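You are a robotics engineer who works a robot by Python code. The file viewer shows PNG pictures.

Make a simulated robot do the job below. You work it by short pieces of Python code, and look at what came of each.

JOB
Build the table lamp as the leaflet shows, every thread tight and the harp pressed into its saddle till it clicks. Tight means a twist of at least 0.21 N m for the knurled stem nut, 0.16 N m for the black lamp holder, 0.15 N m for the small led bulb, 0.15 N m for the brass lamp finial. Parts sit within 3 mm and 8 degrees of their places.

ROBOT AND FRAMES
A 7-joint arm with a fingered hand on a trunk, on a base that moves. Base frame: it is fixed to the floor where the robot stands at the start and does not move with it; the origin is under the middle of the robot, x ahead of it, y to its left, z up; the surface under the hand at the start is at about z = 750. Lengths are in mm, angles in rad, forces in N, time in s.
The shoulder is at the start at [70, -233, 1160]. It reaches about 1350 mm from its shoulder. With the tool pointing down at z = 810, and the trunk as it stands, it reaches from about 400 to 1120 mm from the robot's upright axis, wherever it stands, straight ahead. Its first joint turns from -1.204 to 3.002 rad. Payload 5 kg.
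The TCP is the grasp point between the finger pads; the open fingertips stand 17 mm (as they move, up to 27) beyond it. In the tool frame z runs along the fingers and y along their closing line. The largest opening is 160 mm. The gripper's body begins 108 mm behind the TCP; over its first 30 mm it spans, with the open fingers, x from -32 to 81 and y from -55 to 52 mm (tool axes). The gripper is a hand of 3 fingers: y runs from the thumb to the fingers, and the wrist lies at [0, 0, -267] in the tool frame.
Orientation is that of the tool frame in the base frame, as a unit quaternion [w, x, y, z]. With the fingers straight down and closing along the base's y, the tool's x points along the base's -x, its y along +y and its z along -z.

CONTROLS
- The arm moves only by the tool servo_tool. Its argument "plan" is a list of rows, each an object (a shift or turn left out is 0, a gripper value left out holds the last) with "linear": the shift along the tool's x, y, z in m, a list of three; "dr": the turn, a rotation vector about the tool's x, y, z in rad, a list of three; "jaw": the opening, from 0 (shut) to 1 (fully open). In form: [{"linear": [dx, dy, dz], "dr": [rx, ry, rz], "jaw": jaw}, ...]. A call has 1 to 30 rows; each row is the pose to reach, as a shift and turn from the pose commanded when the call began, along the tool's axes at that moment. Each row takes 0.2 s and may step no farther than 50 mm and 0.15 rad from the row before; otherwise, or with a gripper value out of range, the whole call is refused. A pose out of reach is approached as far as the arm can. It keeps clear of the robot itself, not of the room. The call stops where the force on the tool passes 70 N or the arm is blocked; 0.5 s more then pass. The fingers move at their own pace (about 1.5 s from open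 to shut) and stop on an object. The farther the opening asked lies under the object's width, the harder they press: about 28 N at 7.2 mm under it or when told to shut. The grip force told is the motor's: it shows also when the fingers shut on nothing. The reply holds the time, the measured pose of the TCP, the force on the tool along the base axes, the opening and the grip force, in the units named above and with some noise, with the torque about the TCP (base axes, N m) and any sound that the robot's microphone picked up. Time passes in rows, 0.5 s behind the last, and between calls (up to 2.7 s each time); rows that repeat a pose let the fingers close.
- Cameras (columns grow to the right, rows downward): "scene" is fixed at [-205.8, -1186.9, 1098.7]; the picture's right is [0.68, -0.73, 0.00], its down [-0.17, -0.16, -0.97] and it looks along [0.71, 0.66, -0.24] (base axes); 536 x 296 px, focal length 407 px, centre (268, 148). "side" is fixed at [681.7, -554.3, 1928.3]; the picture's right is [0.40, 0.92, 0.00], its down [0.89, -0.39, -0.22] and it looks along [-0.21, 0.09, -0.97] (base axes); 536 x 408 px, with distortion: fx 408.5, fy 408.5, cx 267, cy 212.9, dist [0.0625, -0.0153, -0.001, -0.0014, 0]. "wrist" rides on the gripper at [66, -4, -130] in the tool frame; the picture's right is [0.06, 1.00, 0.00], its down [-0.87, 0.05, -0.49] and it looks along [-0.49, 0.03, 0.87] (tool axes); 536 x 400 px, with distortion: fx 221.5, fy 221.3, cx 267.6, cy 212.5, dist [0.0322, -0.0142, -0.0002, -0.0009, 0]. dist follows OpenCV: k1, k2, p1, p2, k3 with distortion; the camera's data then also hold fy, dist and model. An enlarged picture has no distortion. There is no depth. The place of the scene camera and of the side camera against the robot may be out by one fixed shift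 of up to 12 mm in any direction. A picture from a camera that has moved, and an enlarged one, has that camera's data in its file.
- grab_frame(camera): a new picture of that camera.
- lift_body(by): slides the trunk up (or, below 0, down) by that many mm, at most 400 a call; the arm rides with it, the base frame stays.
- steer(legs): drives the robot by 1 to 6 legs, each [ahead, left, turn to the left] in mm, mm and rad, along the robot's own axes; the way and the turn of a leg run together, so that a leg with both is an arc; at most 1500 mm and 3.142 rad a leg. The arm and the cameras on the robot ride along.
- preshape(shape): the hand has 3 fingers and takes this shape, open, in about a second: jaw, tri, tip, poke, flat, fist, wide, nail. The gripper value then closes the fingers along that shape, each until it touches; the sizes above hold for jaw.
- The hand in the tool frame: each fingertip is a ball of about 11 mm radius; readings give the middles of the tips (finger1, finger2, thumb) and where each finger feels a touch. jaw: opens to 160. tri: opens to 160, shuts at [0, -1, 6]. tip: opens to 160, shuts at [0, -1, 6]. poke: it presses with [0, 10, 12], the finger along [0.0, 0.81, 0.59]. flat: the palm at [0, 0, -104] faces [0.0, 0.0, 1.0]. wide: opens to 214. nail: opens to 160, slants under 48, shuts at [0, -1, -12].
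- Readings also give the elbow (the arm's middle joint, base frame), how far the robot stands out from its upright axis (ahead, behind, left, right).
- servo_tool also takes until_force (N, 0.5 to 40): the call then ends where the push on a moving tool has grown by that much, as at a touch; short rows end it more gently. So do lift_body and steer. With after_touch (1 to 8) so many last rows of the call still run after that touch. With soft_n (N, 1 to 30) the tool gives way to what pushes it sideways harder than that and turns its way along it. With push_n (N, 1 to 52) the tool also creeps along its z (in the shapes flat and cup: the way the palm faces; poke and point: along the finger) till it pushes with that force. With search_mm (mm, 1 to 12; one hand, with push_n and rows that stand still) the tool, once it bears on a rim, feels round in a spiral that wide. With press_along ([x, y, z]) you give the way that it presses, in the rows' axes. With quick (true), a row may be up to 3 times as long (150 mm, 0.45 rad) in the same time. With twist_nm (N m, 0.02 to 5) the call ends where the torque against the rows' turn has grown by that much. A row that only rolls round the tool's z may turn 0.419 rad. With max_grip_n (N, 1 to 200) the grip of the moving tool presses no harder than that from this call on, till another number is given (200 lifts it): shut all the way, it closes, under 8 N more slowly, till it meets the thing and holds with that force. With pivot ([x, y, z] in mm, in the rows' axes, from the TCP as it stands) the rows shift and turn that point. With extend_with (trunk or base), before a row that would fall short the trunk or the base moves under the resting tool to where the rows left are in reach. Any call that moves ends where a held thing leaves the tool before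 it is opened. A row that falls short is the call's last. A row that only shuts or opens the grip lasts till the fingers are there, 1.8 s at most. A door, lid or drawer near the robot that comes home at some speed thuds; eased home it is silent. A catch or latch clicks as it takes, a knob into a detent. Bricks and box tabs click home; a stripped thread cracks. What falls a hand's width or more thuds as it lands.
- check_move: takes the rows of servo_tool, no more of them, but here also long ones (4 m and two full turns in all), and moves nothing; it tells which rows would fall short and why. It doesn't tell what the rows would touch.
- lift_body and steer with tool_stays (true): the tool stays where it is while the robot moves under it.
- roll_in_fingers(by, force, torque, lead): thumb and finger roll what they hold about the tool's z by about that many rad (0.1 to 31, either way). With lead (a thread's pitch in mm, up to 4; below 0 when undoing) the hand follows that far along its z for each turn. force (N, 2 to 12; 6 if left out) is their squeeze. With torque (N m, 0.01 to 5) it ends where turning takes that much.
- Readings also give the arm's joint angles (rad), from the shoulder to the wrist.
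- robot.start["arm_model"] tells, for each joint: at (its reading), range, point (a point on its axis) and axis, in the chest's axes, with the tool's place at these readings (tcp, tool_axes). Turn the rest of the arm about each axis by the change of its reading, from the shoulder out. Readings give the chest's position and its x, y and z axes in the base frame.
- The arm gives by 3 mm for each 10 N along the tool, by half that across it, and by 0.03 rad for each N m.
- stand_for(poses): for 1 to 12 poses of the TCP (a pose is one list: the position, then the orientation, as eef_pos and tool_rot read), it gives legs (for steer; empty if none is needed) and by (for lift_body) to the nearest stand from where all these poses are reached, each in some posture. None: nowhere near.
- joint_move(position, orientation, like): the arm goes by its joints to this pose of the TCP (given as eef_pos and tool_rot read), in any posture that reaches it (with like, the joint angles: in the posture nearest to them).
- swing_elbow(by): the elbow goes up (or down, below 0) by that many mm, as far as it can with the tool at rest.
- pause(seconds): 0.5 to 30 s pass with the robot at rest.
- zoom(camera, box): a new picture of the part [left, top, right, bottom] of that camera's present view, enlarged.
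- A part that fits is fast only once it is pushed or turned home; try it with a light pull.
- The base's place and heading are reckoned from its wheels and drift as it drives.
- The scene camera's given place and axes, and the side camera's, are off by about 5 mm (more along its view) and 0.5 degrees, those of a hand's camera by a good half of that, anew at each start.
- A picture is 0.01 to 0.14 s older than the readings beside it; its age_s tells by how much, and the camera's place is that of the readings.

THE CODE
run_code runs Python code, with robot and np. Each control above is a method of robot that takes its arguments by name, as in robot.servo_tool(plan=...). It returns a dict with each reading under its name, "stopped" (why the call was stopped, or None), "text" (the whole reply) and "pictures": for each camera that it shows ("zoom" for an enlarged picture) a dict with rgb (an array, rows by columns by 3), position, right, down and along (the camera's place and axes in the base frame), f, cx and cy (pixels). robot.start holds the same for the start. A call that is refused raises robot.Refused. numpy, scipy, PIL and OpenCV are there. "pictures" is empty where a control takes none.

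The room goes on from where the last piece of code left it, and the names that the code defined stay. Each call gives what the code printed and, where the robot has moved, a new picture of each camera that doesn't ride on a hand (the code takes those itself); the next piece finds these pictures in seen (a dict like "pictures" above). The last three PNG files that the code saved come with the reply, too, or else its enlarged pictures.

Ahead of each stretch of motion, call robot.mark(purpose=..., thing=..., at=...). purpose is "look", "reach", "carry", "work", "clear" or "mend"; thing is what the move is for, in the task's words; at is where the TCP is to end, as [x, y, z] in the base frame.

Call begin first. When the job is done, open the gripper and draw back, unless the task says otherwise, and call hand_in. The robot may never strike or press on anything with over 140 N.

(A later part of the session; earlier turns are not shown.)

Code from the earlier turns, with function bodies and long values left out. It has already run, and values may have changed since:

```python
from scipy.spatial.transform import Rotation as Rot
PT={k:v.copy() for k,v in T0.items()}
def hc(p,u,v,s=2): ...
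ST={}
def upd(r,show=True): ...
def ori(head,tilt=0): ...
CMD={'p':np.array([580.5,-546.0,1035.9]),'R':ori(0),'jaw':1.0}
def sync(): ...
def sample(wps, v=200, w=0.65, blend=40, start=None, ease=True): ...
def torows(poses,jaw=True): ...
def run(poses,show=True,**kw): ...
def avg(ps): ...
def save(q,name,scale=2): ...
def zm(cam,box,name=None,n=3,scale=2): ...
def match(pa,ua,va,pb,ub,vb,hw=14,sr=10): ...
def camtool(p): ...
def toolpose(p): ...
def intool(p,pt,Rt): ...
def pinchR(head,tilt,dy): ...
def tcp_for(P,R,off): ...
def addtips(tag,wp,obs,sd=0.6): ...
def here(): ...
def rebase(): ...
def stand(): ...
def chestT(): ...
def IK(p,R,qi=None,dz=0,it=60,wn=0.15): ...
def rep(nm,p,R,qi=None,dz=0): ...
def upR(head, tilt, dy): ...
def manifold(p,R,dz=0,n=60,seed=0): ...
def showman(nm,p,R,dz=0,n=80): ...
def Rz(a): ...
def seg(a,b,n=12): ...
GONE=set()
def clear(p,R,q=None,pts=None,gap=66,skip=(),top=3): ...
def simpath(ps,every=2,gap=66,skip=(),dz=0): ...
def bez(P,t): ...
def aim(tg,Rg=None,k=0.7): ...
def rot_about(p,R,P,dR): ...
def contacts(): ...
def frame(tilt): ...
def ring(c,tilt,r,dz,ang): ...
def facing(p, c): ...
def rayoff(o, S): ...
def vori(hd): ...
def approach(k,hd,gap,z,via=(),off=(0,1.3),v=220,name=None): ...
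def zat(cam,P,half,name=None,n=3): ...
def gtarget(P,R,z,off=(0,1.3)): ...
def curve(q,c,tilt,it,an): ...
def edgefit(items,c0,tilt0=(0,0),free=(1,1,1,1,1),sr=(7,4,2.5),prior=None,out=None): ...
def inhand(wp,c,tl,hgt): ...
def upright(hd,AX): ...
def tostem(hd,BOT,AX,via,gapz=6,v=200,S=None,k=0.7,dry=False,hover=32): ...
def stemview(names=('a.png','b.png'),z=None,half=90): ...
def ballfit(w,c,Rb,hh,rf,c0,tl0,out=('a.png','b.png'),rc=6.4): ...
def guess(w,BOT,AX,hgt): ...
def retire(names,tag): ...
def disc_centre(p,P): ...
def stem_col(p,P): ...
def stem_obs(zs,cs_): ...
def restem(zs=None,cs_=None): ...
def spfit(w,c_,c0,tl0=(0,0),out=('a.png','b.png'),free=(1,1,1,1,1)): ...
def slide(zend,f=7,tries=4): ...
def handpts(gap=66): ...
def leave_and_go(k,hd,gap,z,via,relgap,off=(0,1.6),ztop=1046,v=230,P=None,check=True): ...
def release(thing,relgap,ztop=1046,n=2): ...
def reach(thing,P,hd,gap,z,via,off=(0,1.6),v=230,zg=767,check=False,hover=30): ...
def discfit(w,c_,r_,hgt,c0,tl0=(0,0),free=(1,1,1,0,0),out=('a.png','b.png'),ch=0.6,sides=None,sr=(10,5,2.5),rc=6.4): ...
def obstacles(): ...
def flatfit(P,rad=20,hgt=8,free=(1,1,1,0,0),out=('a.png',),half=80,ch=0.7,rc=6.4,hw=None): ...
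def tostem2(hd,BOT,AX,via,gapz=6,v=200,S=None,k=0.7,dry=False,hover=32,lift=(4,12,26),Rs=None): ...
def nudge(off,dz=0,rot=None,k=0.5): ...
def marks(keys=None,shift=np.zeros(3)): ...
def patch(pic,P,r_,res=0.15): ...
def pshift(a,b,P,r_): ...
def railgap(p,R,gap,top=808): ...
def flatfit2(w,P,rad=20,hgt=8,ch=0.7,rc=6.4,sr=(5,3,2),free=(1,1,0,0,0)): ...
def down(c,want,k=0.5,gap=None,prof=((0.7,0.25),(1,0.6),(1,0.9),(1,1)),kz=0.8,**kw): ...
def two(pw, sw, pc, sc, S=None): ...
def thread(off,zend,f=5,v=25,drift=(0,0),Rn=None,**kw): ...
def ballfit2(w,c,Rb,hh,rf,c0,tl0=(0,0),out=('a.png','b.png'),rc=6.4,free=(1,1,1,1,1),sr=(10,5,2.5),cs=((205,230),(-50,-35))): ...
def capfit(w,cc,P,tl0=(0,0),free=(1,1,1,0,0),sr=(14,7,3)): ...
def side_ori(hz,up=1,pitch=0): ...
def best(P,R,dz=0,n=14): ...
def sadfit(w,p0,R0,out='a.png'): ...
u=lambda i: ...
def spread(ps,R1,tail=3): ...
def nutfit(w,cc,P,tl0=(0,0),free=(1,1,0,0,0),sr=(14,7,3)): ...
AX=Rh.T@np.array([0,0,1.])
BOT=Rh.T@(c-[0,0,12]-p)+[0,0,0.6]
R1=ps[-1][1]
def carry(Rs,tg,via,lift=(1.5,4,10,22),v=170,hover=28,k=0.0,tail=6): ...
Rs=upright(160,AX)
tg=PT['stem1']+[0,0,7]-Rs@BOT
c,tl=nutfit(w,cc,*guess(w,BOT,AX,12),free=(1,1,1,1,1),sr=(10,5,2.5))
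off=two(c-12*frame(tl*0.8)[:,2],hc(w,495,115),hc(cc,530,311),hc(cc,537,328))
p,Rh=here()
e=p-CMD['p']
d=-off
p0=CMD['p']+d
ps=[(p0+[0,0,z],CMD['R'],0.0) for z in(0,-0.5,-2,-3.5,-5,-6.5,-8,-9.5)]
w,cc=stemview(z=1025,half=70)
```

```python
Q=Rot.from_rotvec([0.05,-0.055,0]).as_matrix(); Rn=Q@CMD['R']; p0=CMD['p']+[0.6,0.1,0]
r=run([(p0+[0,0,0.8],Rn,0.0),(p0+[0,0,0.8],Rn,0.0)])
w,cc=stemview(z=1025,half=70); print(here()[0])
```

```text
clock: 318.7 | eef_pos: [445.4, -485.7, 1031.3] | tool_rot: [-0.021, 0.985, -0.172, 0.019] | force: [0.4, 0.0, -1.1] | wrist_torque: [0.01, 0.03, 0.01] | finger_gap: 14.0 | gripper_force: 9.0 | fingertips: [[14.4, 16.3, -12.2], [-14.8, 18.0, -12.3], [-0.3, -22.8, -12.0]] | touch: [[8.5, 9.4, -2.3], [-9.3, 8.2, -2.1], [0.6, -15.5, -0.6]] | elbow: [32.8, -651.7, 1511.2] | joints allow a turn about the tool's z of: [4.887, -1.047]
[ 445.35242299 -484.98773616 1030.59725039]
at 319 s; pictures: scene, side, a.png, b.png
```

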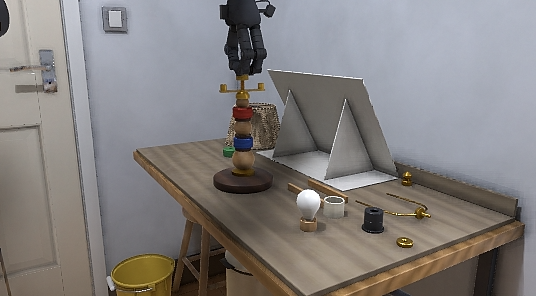

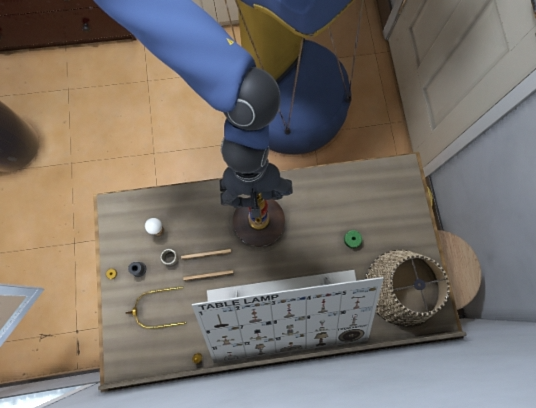

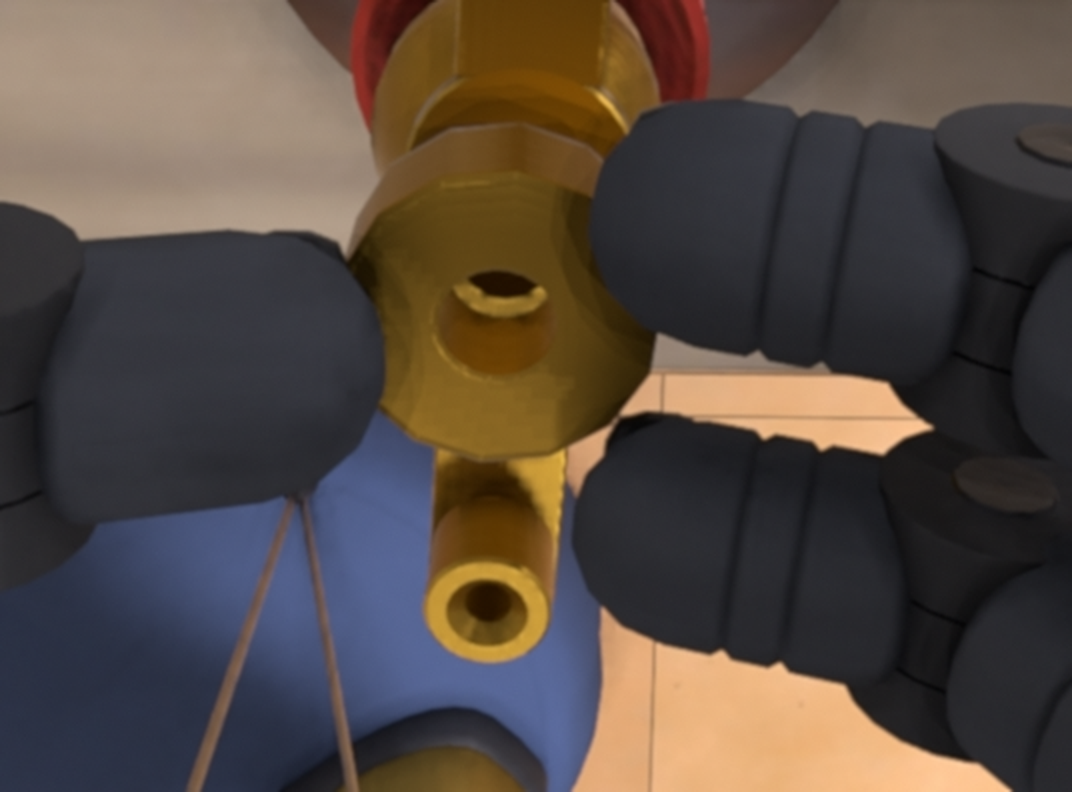

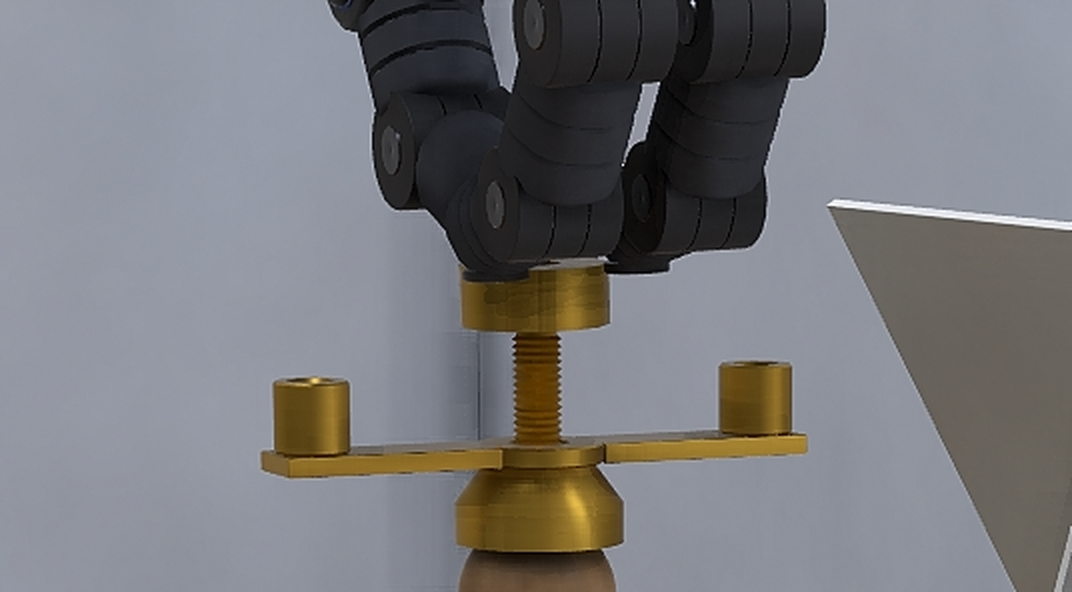

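```python
p0=CMD['p']+[0.4,-0.2,0]
r=run([(p0+[0,0,-z],CMD['R'],0.0) for z in np.arange(1,11,1.2)],until_force=3)
w,cc=stemview(z=1025,half=70); print(here()[0])
```

```text
clock: 320.8 | eef_pos: [446.4, -486.3, 1019.4] | tool_rot: [-0.021, 0.985, -0.172, 0.019] | force: [0.1, 0.0, -0.8] | wrist_torque: [0.02, 0.0, -0.01] | finger_gap: 14.5 | gripper_force: 9.2 | fingertips: [[14.4, 16.3, -12.2], [-14.8, 18.0, -12.3], [-0.3, -22.8, -12.0]] | touch: [[8.0, 9.7, -2.1], [-9.1, 10.1, -1.9], [-0.1, -15.3, -1.4]] | elbow: [37.1, -656.0, 1508.2] | joints allow a turn about the tool's z of: [4.887, -1.047]
[ 446.40380193 -486.02363087 1019.82128053]
at 321 s; pictures: scene, side, a.png, b.png
```

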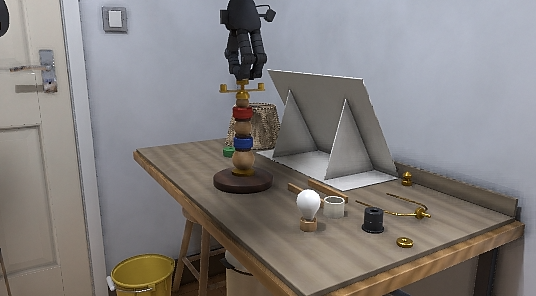

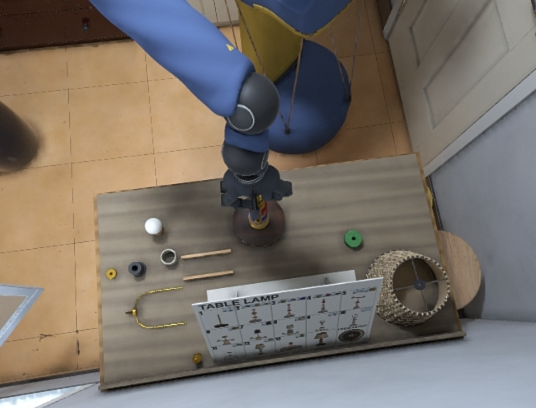

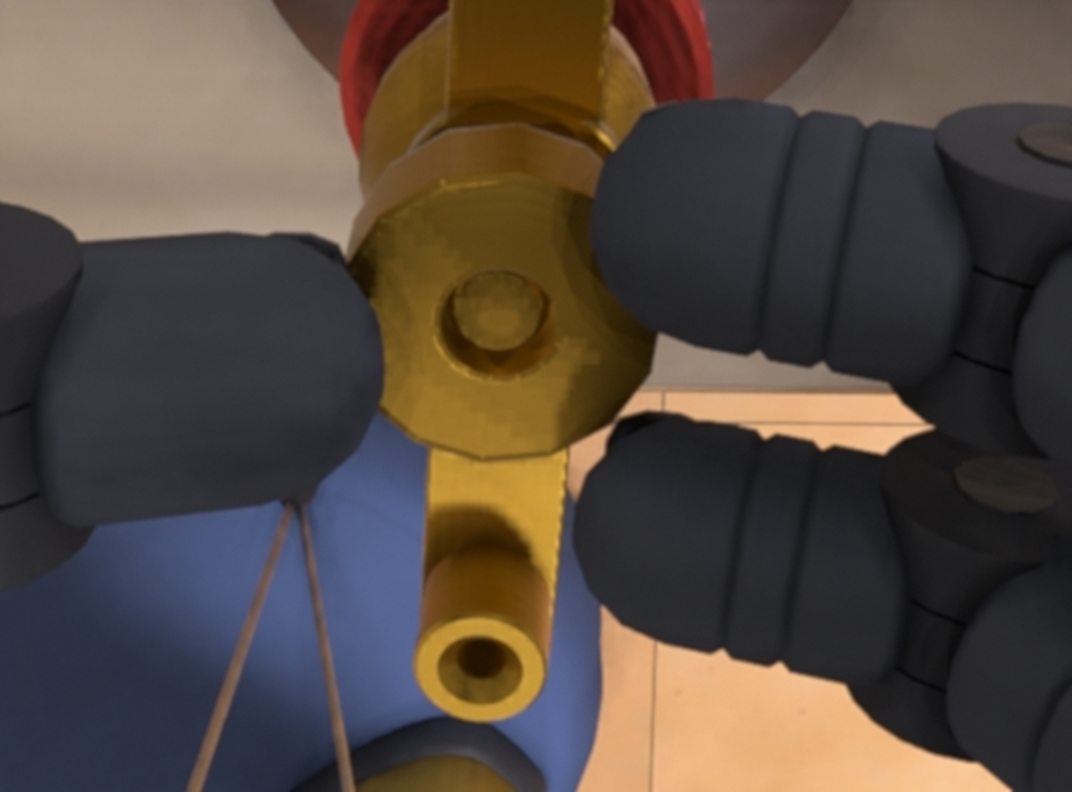

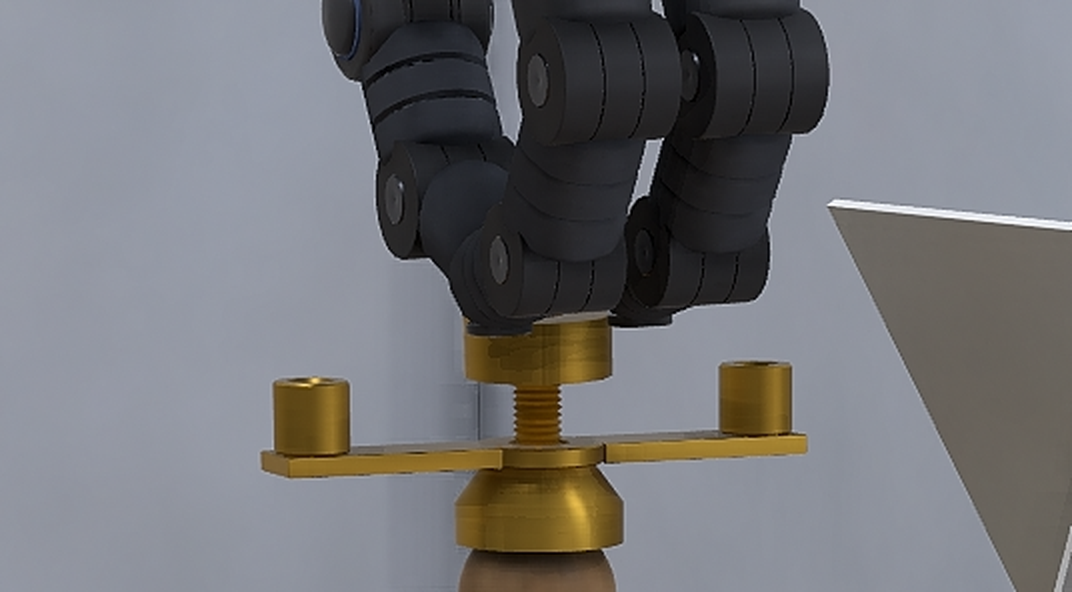

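```python
p0=CMD['p'].copy()
r=run([(p0+[0,0,-z],CMD['R'],0.0) for z in np.arange(1.5,16,1.5)],until_force=3)
w,cc=stemview(z=1025,half=70); print(here()[0])
```

```text
clock: 322.8 | eef_pos: [446.5, -485.0, 1012.4] | tool_rot: [-0.02, 0.985, -0.171, 0.02] | force: [-0.3, 0.5, 0.0] | wrist_torque: [0.05, 0.0, -0.02] | finger_gap: 8.2 | gripper_force: 11.2 | fingertips: [[14.7, 8.9, -13.9], [-15.5, 9.7, -13.8], [0.2, -14.7, -15.8]] | touch: [-, -, [-0.4, -6.0, -5.9]] | elbow: [40.8, -657.6, 1499.2] | joints allow a turn about the tool's z of: [4.887, -1.047] | stopped in row 8: the force on the tool changed by as much as was asked; the commanded pose now lies on the row's line, as far along as the tool got
[ 446.02099073 -484.91617165 1011.98635371]
at 323 s; pictures: scene, side, a.png, b.png
```

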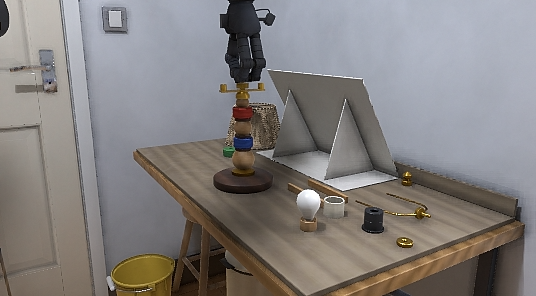

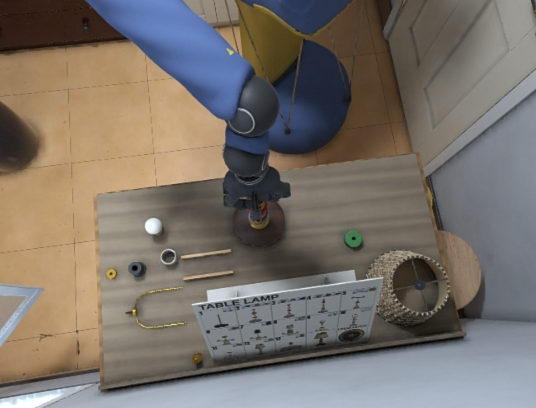

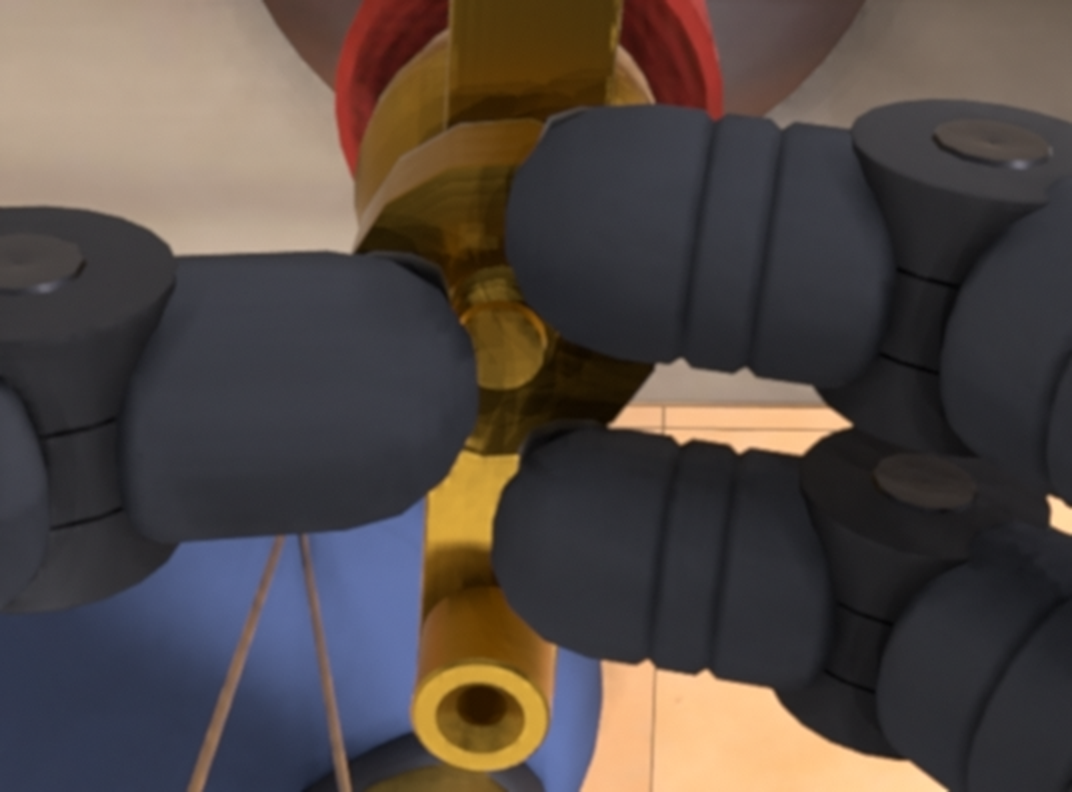

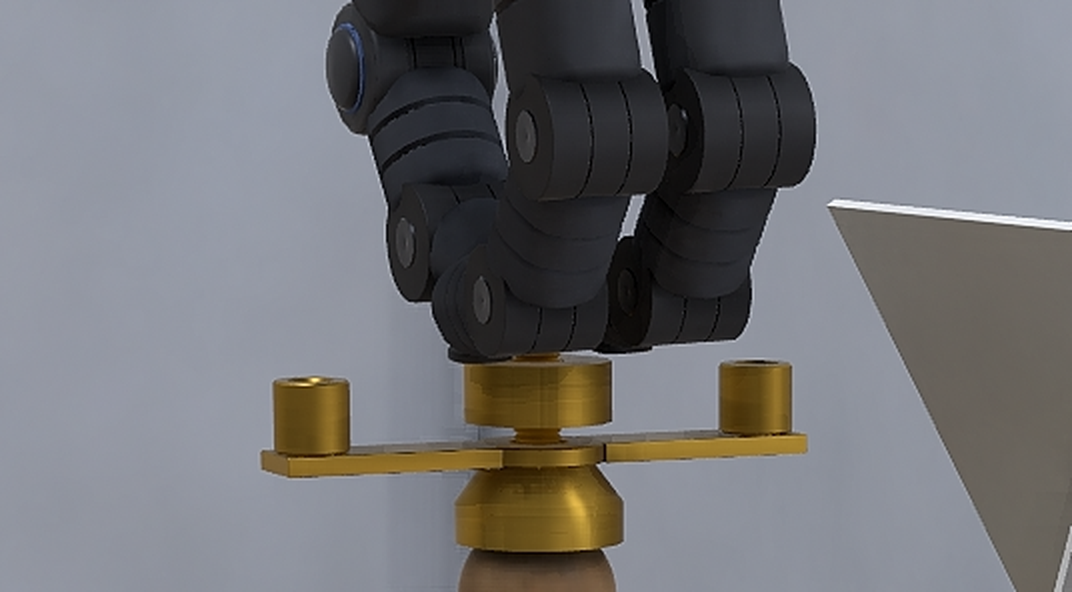

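```python
AXS=np.array([446.4,-483.6])
robot.mark(purpose='reach',thing='knurled stem nut',at=[446.4,-483.6,998])
p0=CMD['p'].copy(); R0=CMD['R']; R1=ori(198,0)
ps=[(p0+[0,0,1.5],R0,35/160),(p0+[0,0,2],R0,35/160)]
ps+=sample([(np.r_[AXS,1010],ori(180,0),35),(np.r_[AXS,997.8],R1,35)],v=40,w=0.65,start=ps[-1]); ps+=[ps[-1]]
r=run(ps)
def lampview(z=1005,half=70):
    w=zm('wrist',[270-half,215-half*0.75,270+half,215+half*0.75],'a.png'); cc=zat('scene',[446,-483,z],45,'b.png'); return w,cc
w,cc=lampview(); print(here()[0])
```

```text
clock: 325.6 | eef_pos: [446.6, -486.0, 998.7] | tool_rot: [-0.001, 0.988, 0.157, 0.002] | force: [0.0, -0.4, 0.7] | wrist_torque: [0.0, 0.0, -0.01] | finger_gap: 34.3 | gripper_force: 0.0 | fingertips: [[15.6, 28.1, -11.1], [-15.5, 28.0, -12.5], [0.0, -29.6, -13.1]] | elbow: [63.4, -636.2, 1522.8] | joints allow a turn about the tool's z of: [5.585, -0.349]
[ 445.95324834 -484.22762507  998.97106612]
at 326 s; pictures: scene, side, a.png, b.png
```

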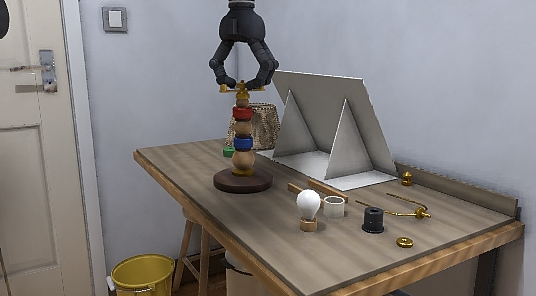

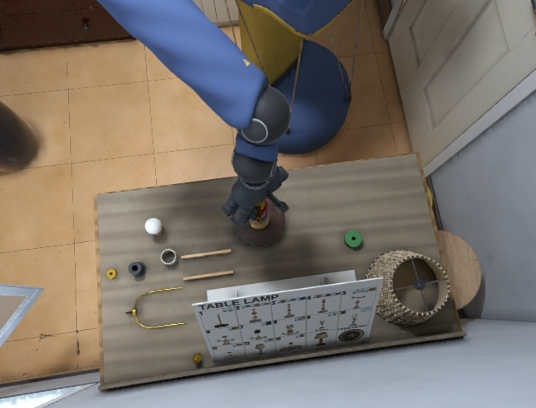

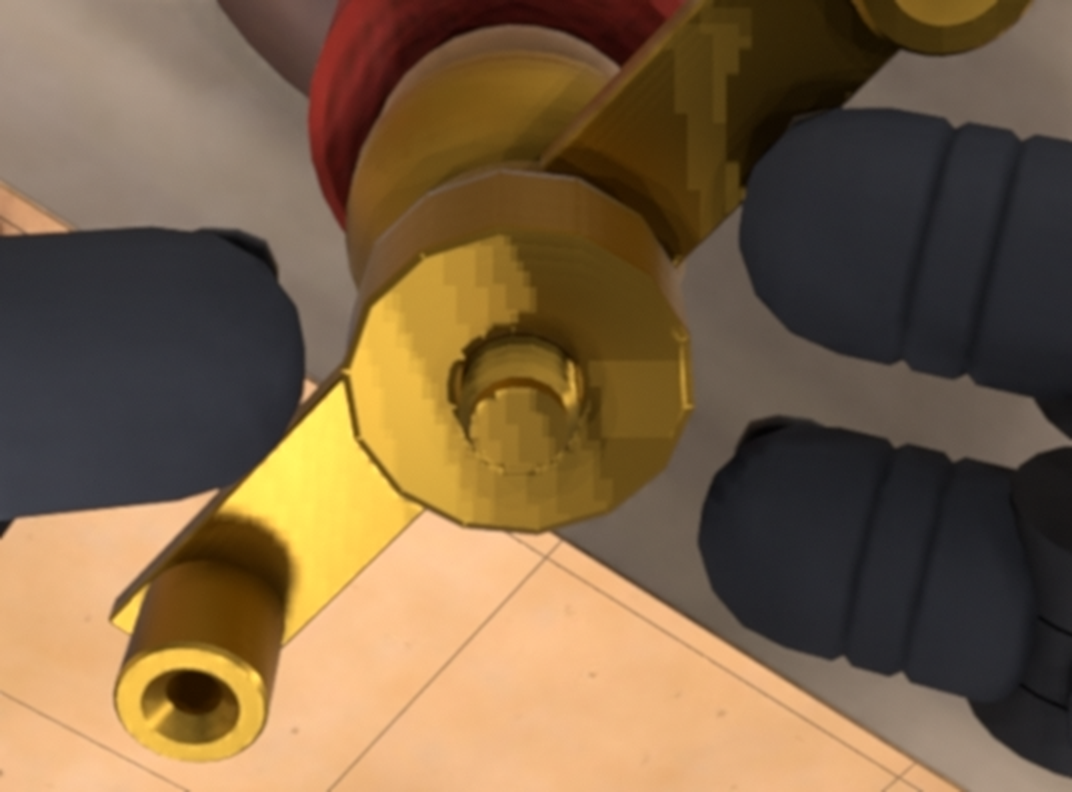

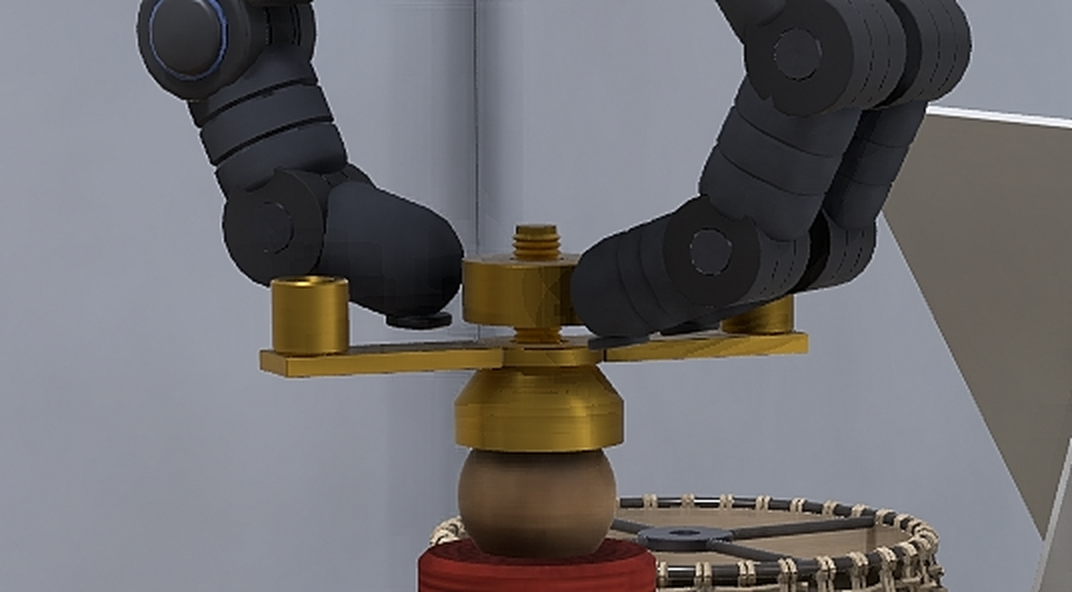

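```python
c,tl=nutfit(w,None,np.array([446.1,-483.4,1012.2])); q7=ST['joint angles'][6]
robot.mark(purpose='work',thing='knurled stem nut',at=[446.4,-483.6,997.5])
r=upd(robot.roll_in_fingers(by=1.2,force=6,lead=2.0),'full'); sync(); print(q7)
w,cc=lampview()
```

```text
[ 445.4 -483.  1012.2] [0. 0.] 1.25 in tool [ -0.1  -0.1 -13. ]
clock: 334.0
eef_pos: [445.8, -484.1, 998.0]
tool_rot: [-0.002, 0.904, -0.427, 0.002]
force: [0.8, 0.1, -0.1]
mean force: [-0.64, 0.49, 0.19]
wrist_torque: [0.03, 0.04, 0.0]
finger_gap: 26.0
gripper_force: 0.0
shape: nail
fingertips: [[13.9, 23.8, -11.6], [-14.4, 22.7, -11.9], [-0.5, -25.4, -12.8]]
touch: [-, -, [1.4, -14.2, -13.4]]
joint angles: [0.372, 2.239, -0.49, 2.171, -1.168, 0.473, -1.417]
elbow: [64.7, -667.3, 1480.3]
trunk travel left (down, up): [-549.0, 391.0]
robot x, y, heading: [-199.1, -32.0, 0.434]
stands out: [492.0, 280.0, 280.0, 786.0]
chest position: [-196.4, -42.7, 1158.4]
chest axes: [[0.9091, 0.4166, -0.0013], [-0.4166, 0.9091, 0.0058], [0.0036, -0.0048, 1.0]]
fingers rolled: 1.204
strokes: 2
-2.594
at 334 s; pictures: scene, side, a.png, b.png
```

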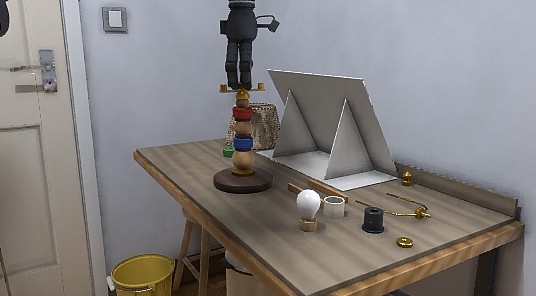

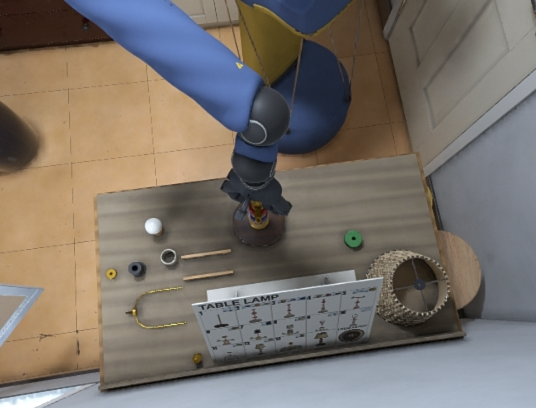

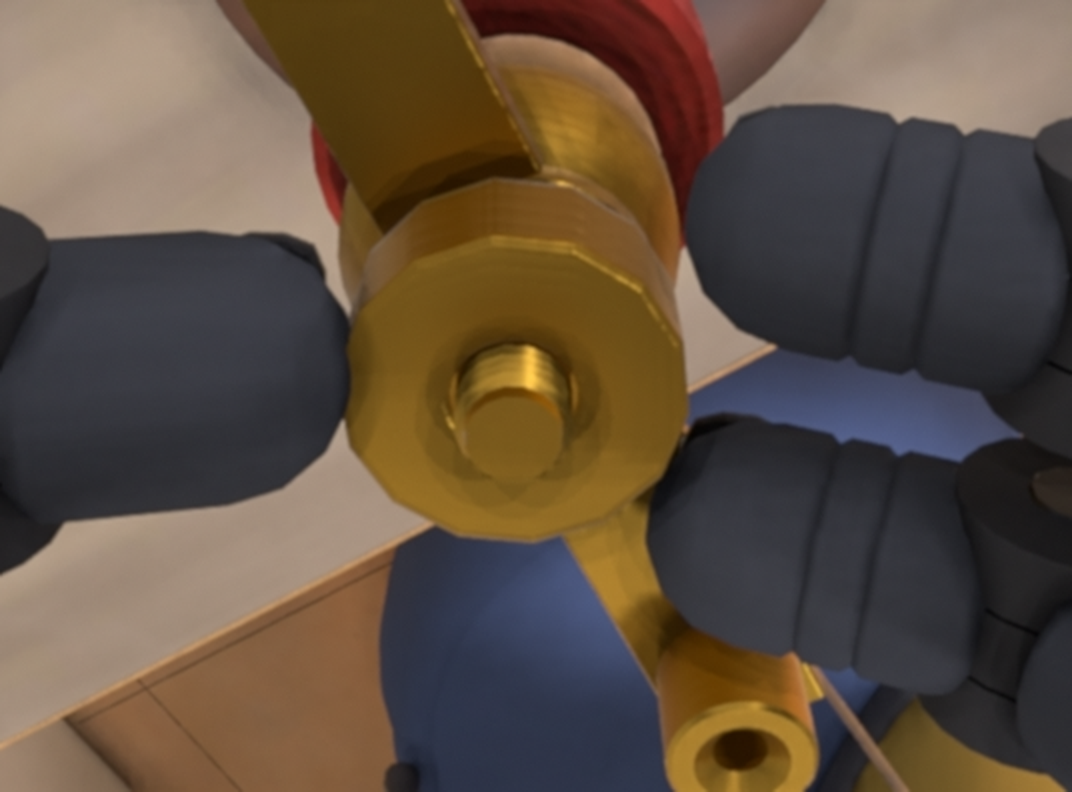

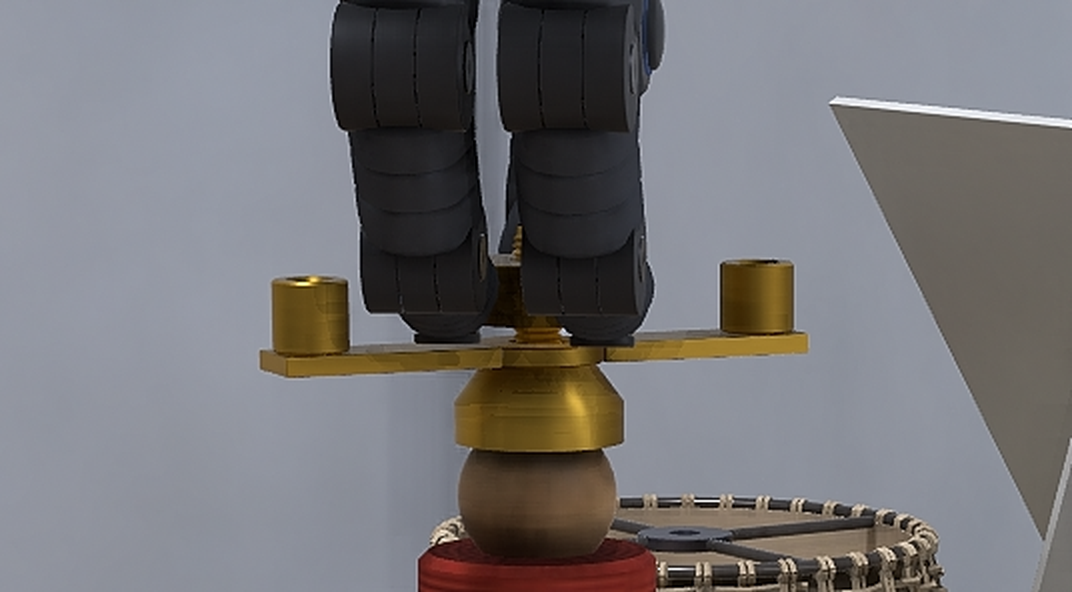

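```python
def heading(R=None):
    R=CMD['R'] if R is None else R; return np.degrees(np.arctan2(-R[1,0],-R[0,0]))
def rollrows(ang,step,jaw=None,dz=0,ease=True):
    n=max(1,int(np.ceil(abs(ang)/step-1e-9))); rows=[]
    for i in range(1,n+1):
        row={'dr':[0.,0.,float(ang*i/n)]}
        if dz: row['linear']=[0.,0.,float(dz*i/n/1000)]
        if jaw is not None: row['jaw']=jaw
        rows.append(row)
    return rows
def Rz(a): return Rot.from_rotvec([0,0,a]).as_matrix()
def short(r): return f"t{r['clock']:.1f} p{r['eef_pos']} F{r['force']} Tz{r['wrist_torque'][2]} gap{r['finger_gap']} g{r['gripper_force']} q7 {r['joint angles'][6]} {r['stopped'] or ''} {[l for l in r['text'].split(chr(10)) if 'sound' in l or 'heard' in l]}"
def windback(ang,gap,grip,dp=None,nopen=1,nclose=2):
    # open, roll back by ang (rad), and close again
    rows=[{'jaw':gap/160}]*nopen+rollrows(-ang,0.41,gap/160); last=dict(rows[-1])
    if dp is not None: last['linear']=[float(a) for a in CMD['R'].T@np.array(dp)/1000]; rows.append(dict(last))
    rows+=[dict(last,jaw=0.0)]*nclose
    r=upd(robot.servo_tool(plan=rows,max_grip_n=grip),False); print(' back',short(r))
    if r['stopped']: sync()
    else: CMD['R']=CMD['R']@Rz(-ang); CMD['p']=CMD['p']+(0 if dp is None else np.array(dp))
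    CMD['jaw']=0.0; return r
def turn(ang,tw,step=0.3,**kw):
    q0=ST['joint angles'][6]; r=upd(robot.servo_tool(plan=rollrows(ang,step),twist_nm=tw,**kw),False); print(' turn',short(r),'dq',round(r['joint angles'][6]-q0,2))
    if r['stopped'] or kw.get('push_n'): sync()
    else: CMD['R']=CMD['R']@Rz(ang)
    return r
print(heading(),CMD['p'])
CMD['jaw']=26/160
r=windback(np.radians(200-heading()),32,9); print(r['touch'] if 'touch' in r else None)
r=turn(np.radians(80),0.1)
w,cc=lampview()
```

```text
129.43274838339818 [ 445.8 -484.1  998. ]
 back t336.9 p[448.3, -484.8, 998.3] F[0.5, 1.1, -0.6] Tz0.01 gap18.5 g6.4 q7 -2.628  []
[[9.9, 8.5, -12.5], [-10.4, 10.9, -11.8], [-1.8, -15.1, -12.7]]
 turn t338.4 p[446.0, -485.0, 997.6] F[-1.5, 0.0, -0.6] Tz0.0 gap16.2 g8.9 q7 -1.251  [] dq 1.38
at 338 s; pictures: scene, side, a.png, b.png
```

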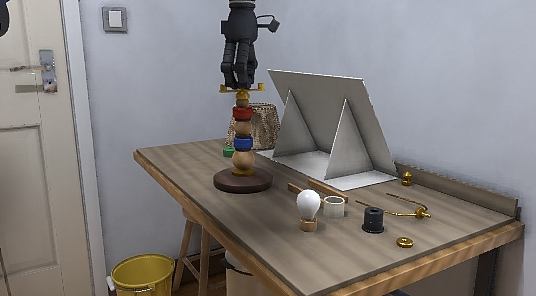

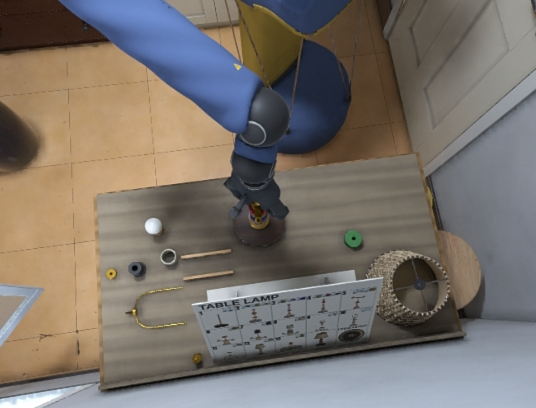

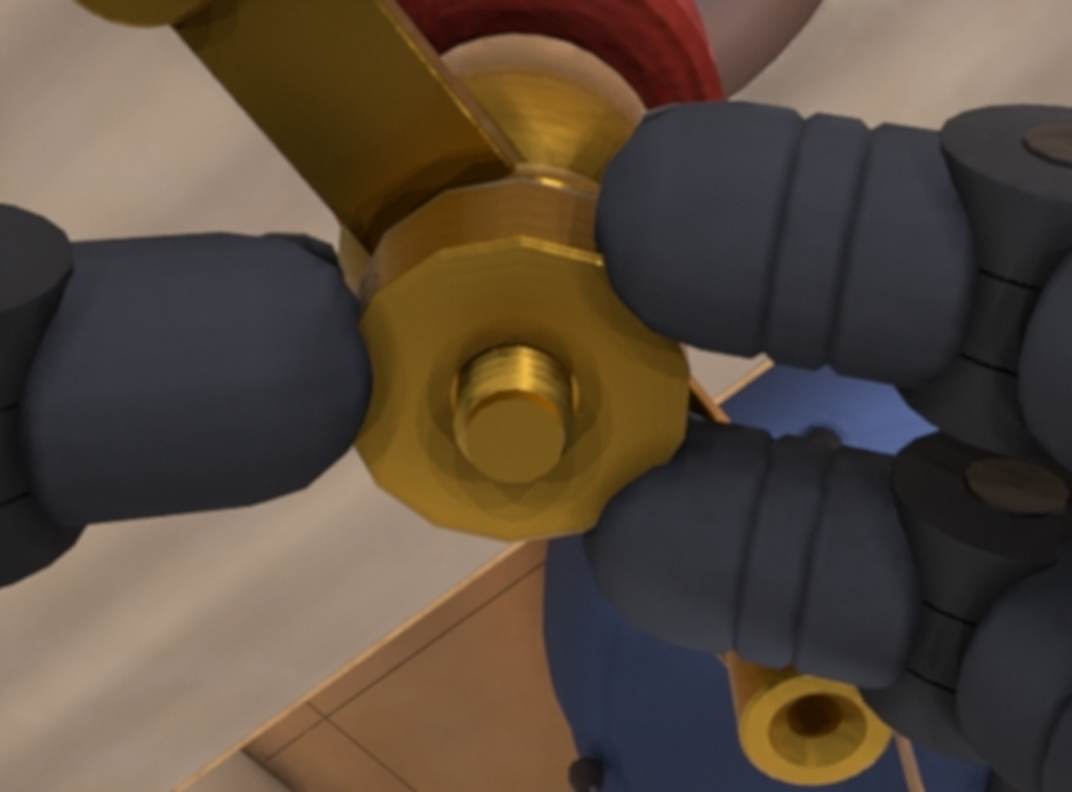

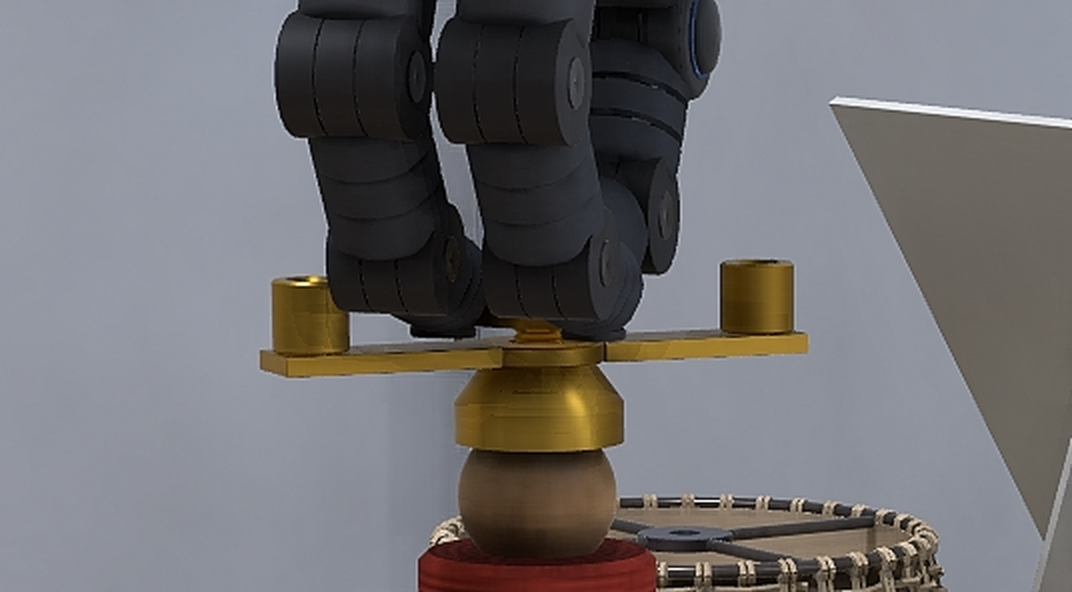

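```python
def nutz():
    cc=zat('scene',[446,-483,1005],22.5,n=4); im=cc['rgb'].astype(float); save(cc,'b.png',2); return cc
r=windback(np.radians(80),32,9)
cc=nutz(); print(here()[0])
```

```text
back t342.1 p[446.3, -484.6, 997.0] F[0.6, 0.2, -0.1] Tz0.03 gap16.1 g8.7 q7 -2.627  []
[ 446.08602309 -483.89280906  997.54329871]
at 342 s; pictures: scene, side, b.png
```

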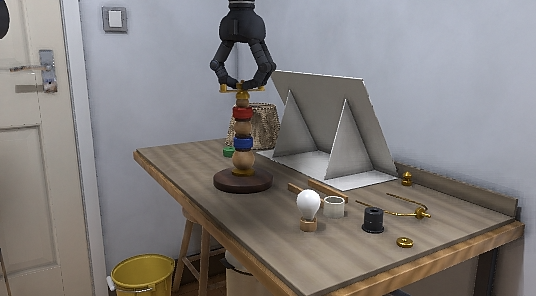

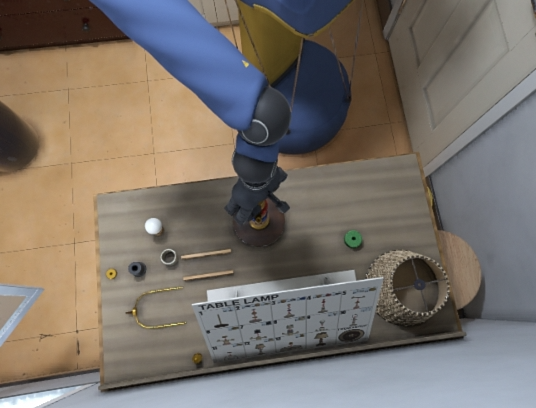

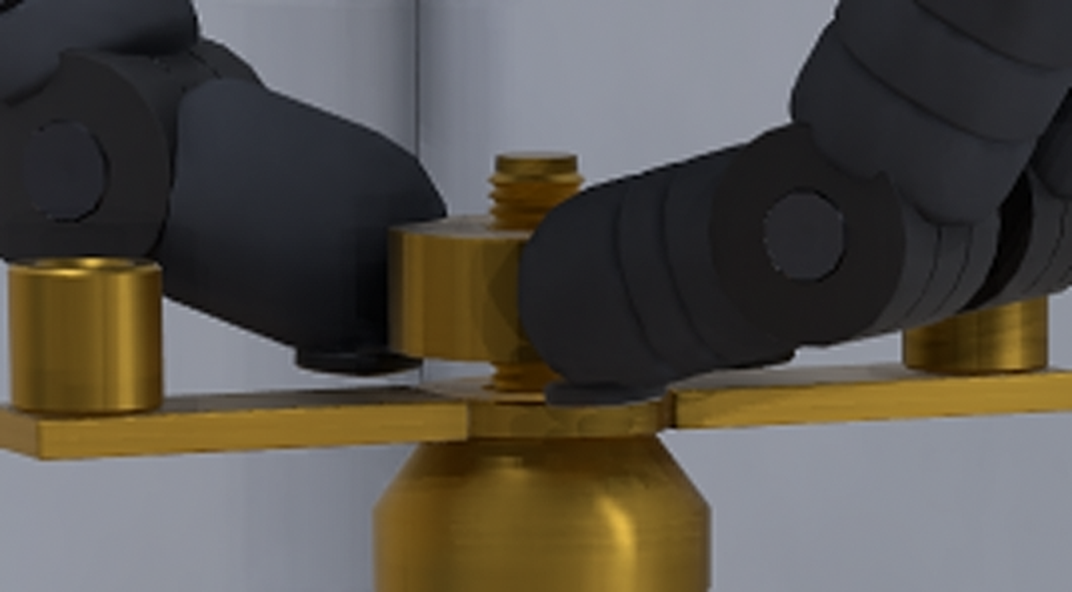

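```python
def nutz(save_=False):
    cc=zat('scene',[446,-483,1005],22.5,n=4); im=cc['rgb'].astype(float)
    s=(im[...,0]-im[...,2])/(im.sum(2)+10)
    def top(c0,c1,r0,r1):
        col=s[r0:r1,c0:c1].mean(1); k=np.argmax(col>0.2); return r0+k-(col[k]-0.2)/(col[k]-col[k-1]+1e-9)
    a=top(258,278,60,100); b=top(198,204,95,170)
    if save_: save(cc,'b.png',2)
    return round((b-a)/5.15,2)
print(nutz())
for i in range(3):
    r=turn(np.radians(80),0.1,step=0.35)
    if r['stopped']: break
    r=windback(np.radians(80),32,9,nclose=1); print('depth',nutz(True))
```

```text
7.09
 turn t343.3 p[446.2, -485.6, 997.4] F[-1.7, 0.7, -0.2] Tz0.07 gap14.7 g8.4 q7 -1.251  [] dq 1.38
 back t346.8 p[447.4, -485.0, 996.4] F[-0.3, 0.6, -0.6] Tz0.02 gap19.2 g6.0 q7 -2.63  []
depth 7.37
 turn t348.2 p[447.0, -484.2, 997.3] F[-0.1, -3.3, -2.0] Tz0.02 gap16.5 g9.0 q7 -1.244  [] dq 1.39
 back t351.9 p[446.9, -485.1, 997.9] F[-0.1, -0.2, 0.2] Tz0.01 gap18.0 g8.5 q7 -2.632  []
depth 7.61
 turn t353.3 p[446.7, -484.9, 998.2] F[-2.8, 0.3, 0.1] Tz0.03 gap17.0 g9.5 q7 -1.251  [] dq 1.38
 back t357.2 p[446.4, -485.0, 998.0] F[-1.3, -0.2, -0.7] Tz-0.02 gap17.0 g6.4 q7 -2.63  []
depth 7.78
at 357 s; pictures: scene, side, b.png
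```

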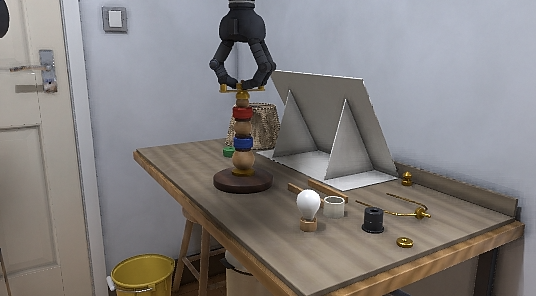

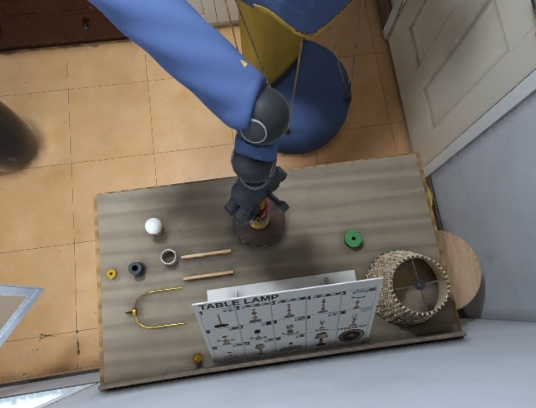

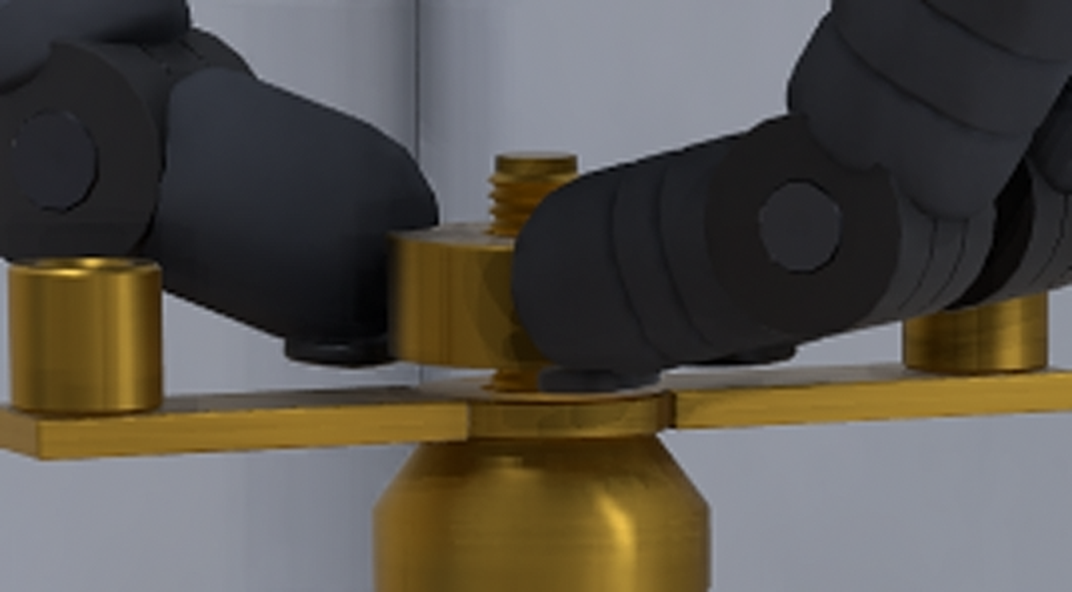

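```python
def cycles(n,ang,gshut,gopen,dz=0,step=0.36,**kw):
    rows=[]; k=int(np.ceil(ang/step)); kb=int(np.ceil(ang/0.415))
    for c_ in range(n):
        z0=dz*c_/1000; z1=dz*(c_+1)/1000
        rows+=[{'dr':[0,0,float(ang*i/k)],'linear':[0,0,z0],'jaw':gshut/160} for i in range(1,k+1)]
        rows+=[{'dr':[0,0,float(ang)],'linear':[0,0,z1],'jaw':gopen/160}]
        rows+=[{'dr':[0,0,float(ang*(1-i/kb))],'linear':[0,0,z1],'jaw':gopen/160} for i in range(1,kb+1)]
        rows+=[{'dr':[0,0,0],'linear':[0,0,z1],'jaw':gshut/160}]
    r=upd(robot.servo_tool(plan=rows,**kw),False); print(' cyc',short(r))
    if r['stopped']: sync()
    else: CMD['p']=CMD['p']+CMD['R'][:,2]*dz*n
    CMD['jaw']=gshut/160; return r
r=cycles(3,np.radians(80),17,32,max_grip_n=200); print('depth',nutz(True),r.get('touch'))
```

```text
cyc t369.5 p[446.5, -484.2, 998.0] F[-1.4, 2.5, 0.2] Tz-0.02 gap18.6 g9.7 q7 -2.628  []
depth 8.37 [[9.3, 10.3, -5.1], [-9.4, 10.4, -4.6], [-0.2, -12.6, -13.9]]
at 370 s; pictures: scene, side, b.png
```

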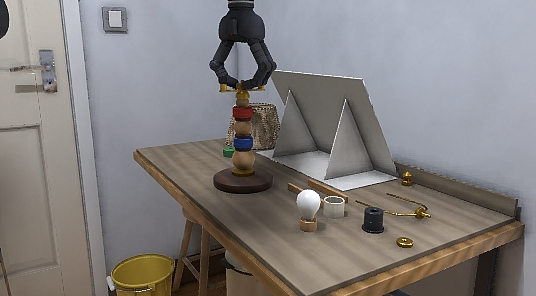

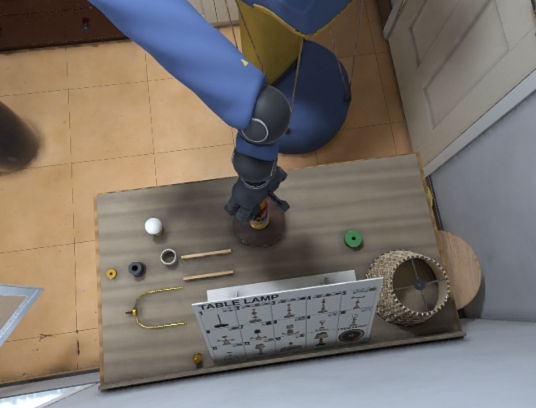

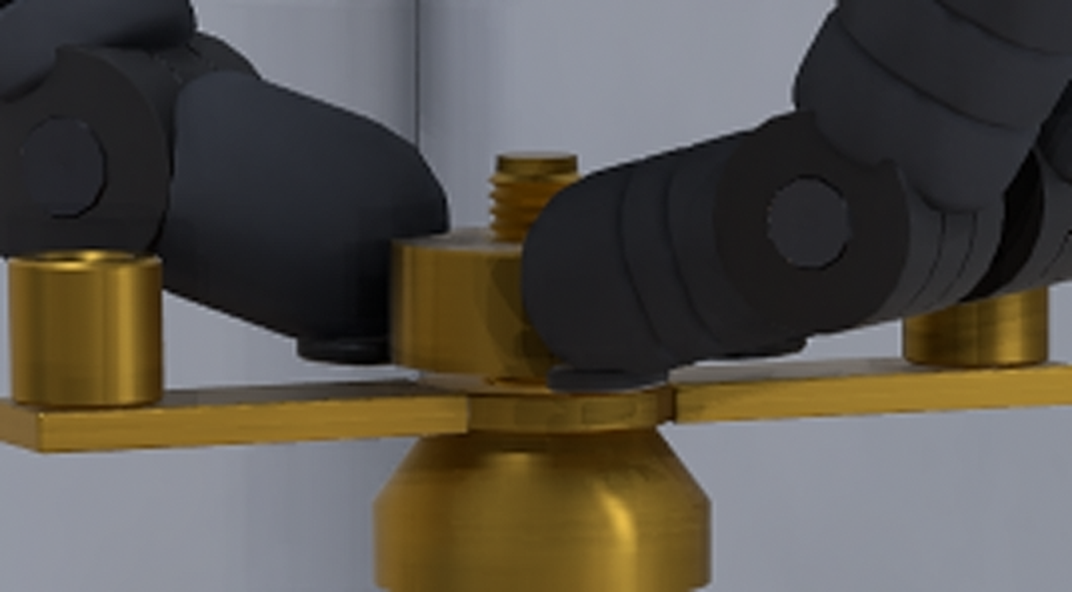

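```python
q=zat('scene',[446,-483,950],55,'a.png'); q=zat('scene',[446,-483,830],60,'c.png')
```

```text
at 370 s; pictures: a.png, c.png
```

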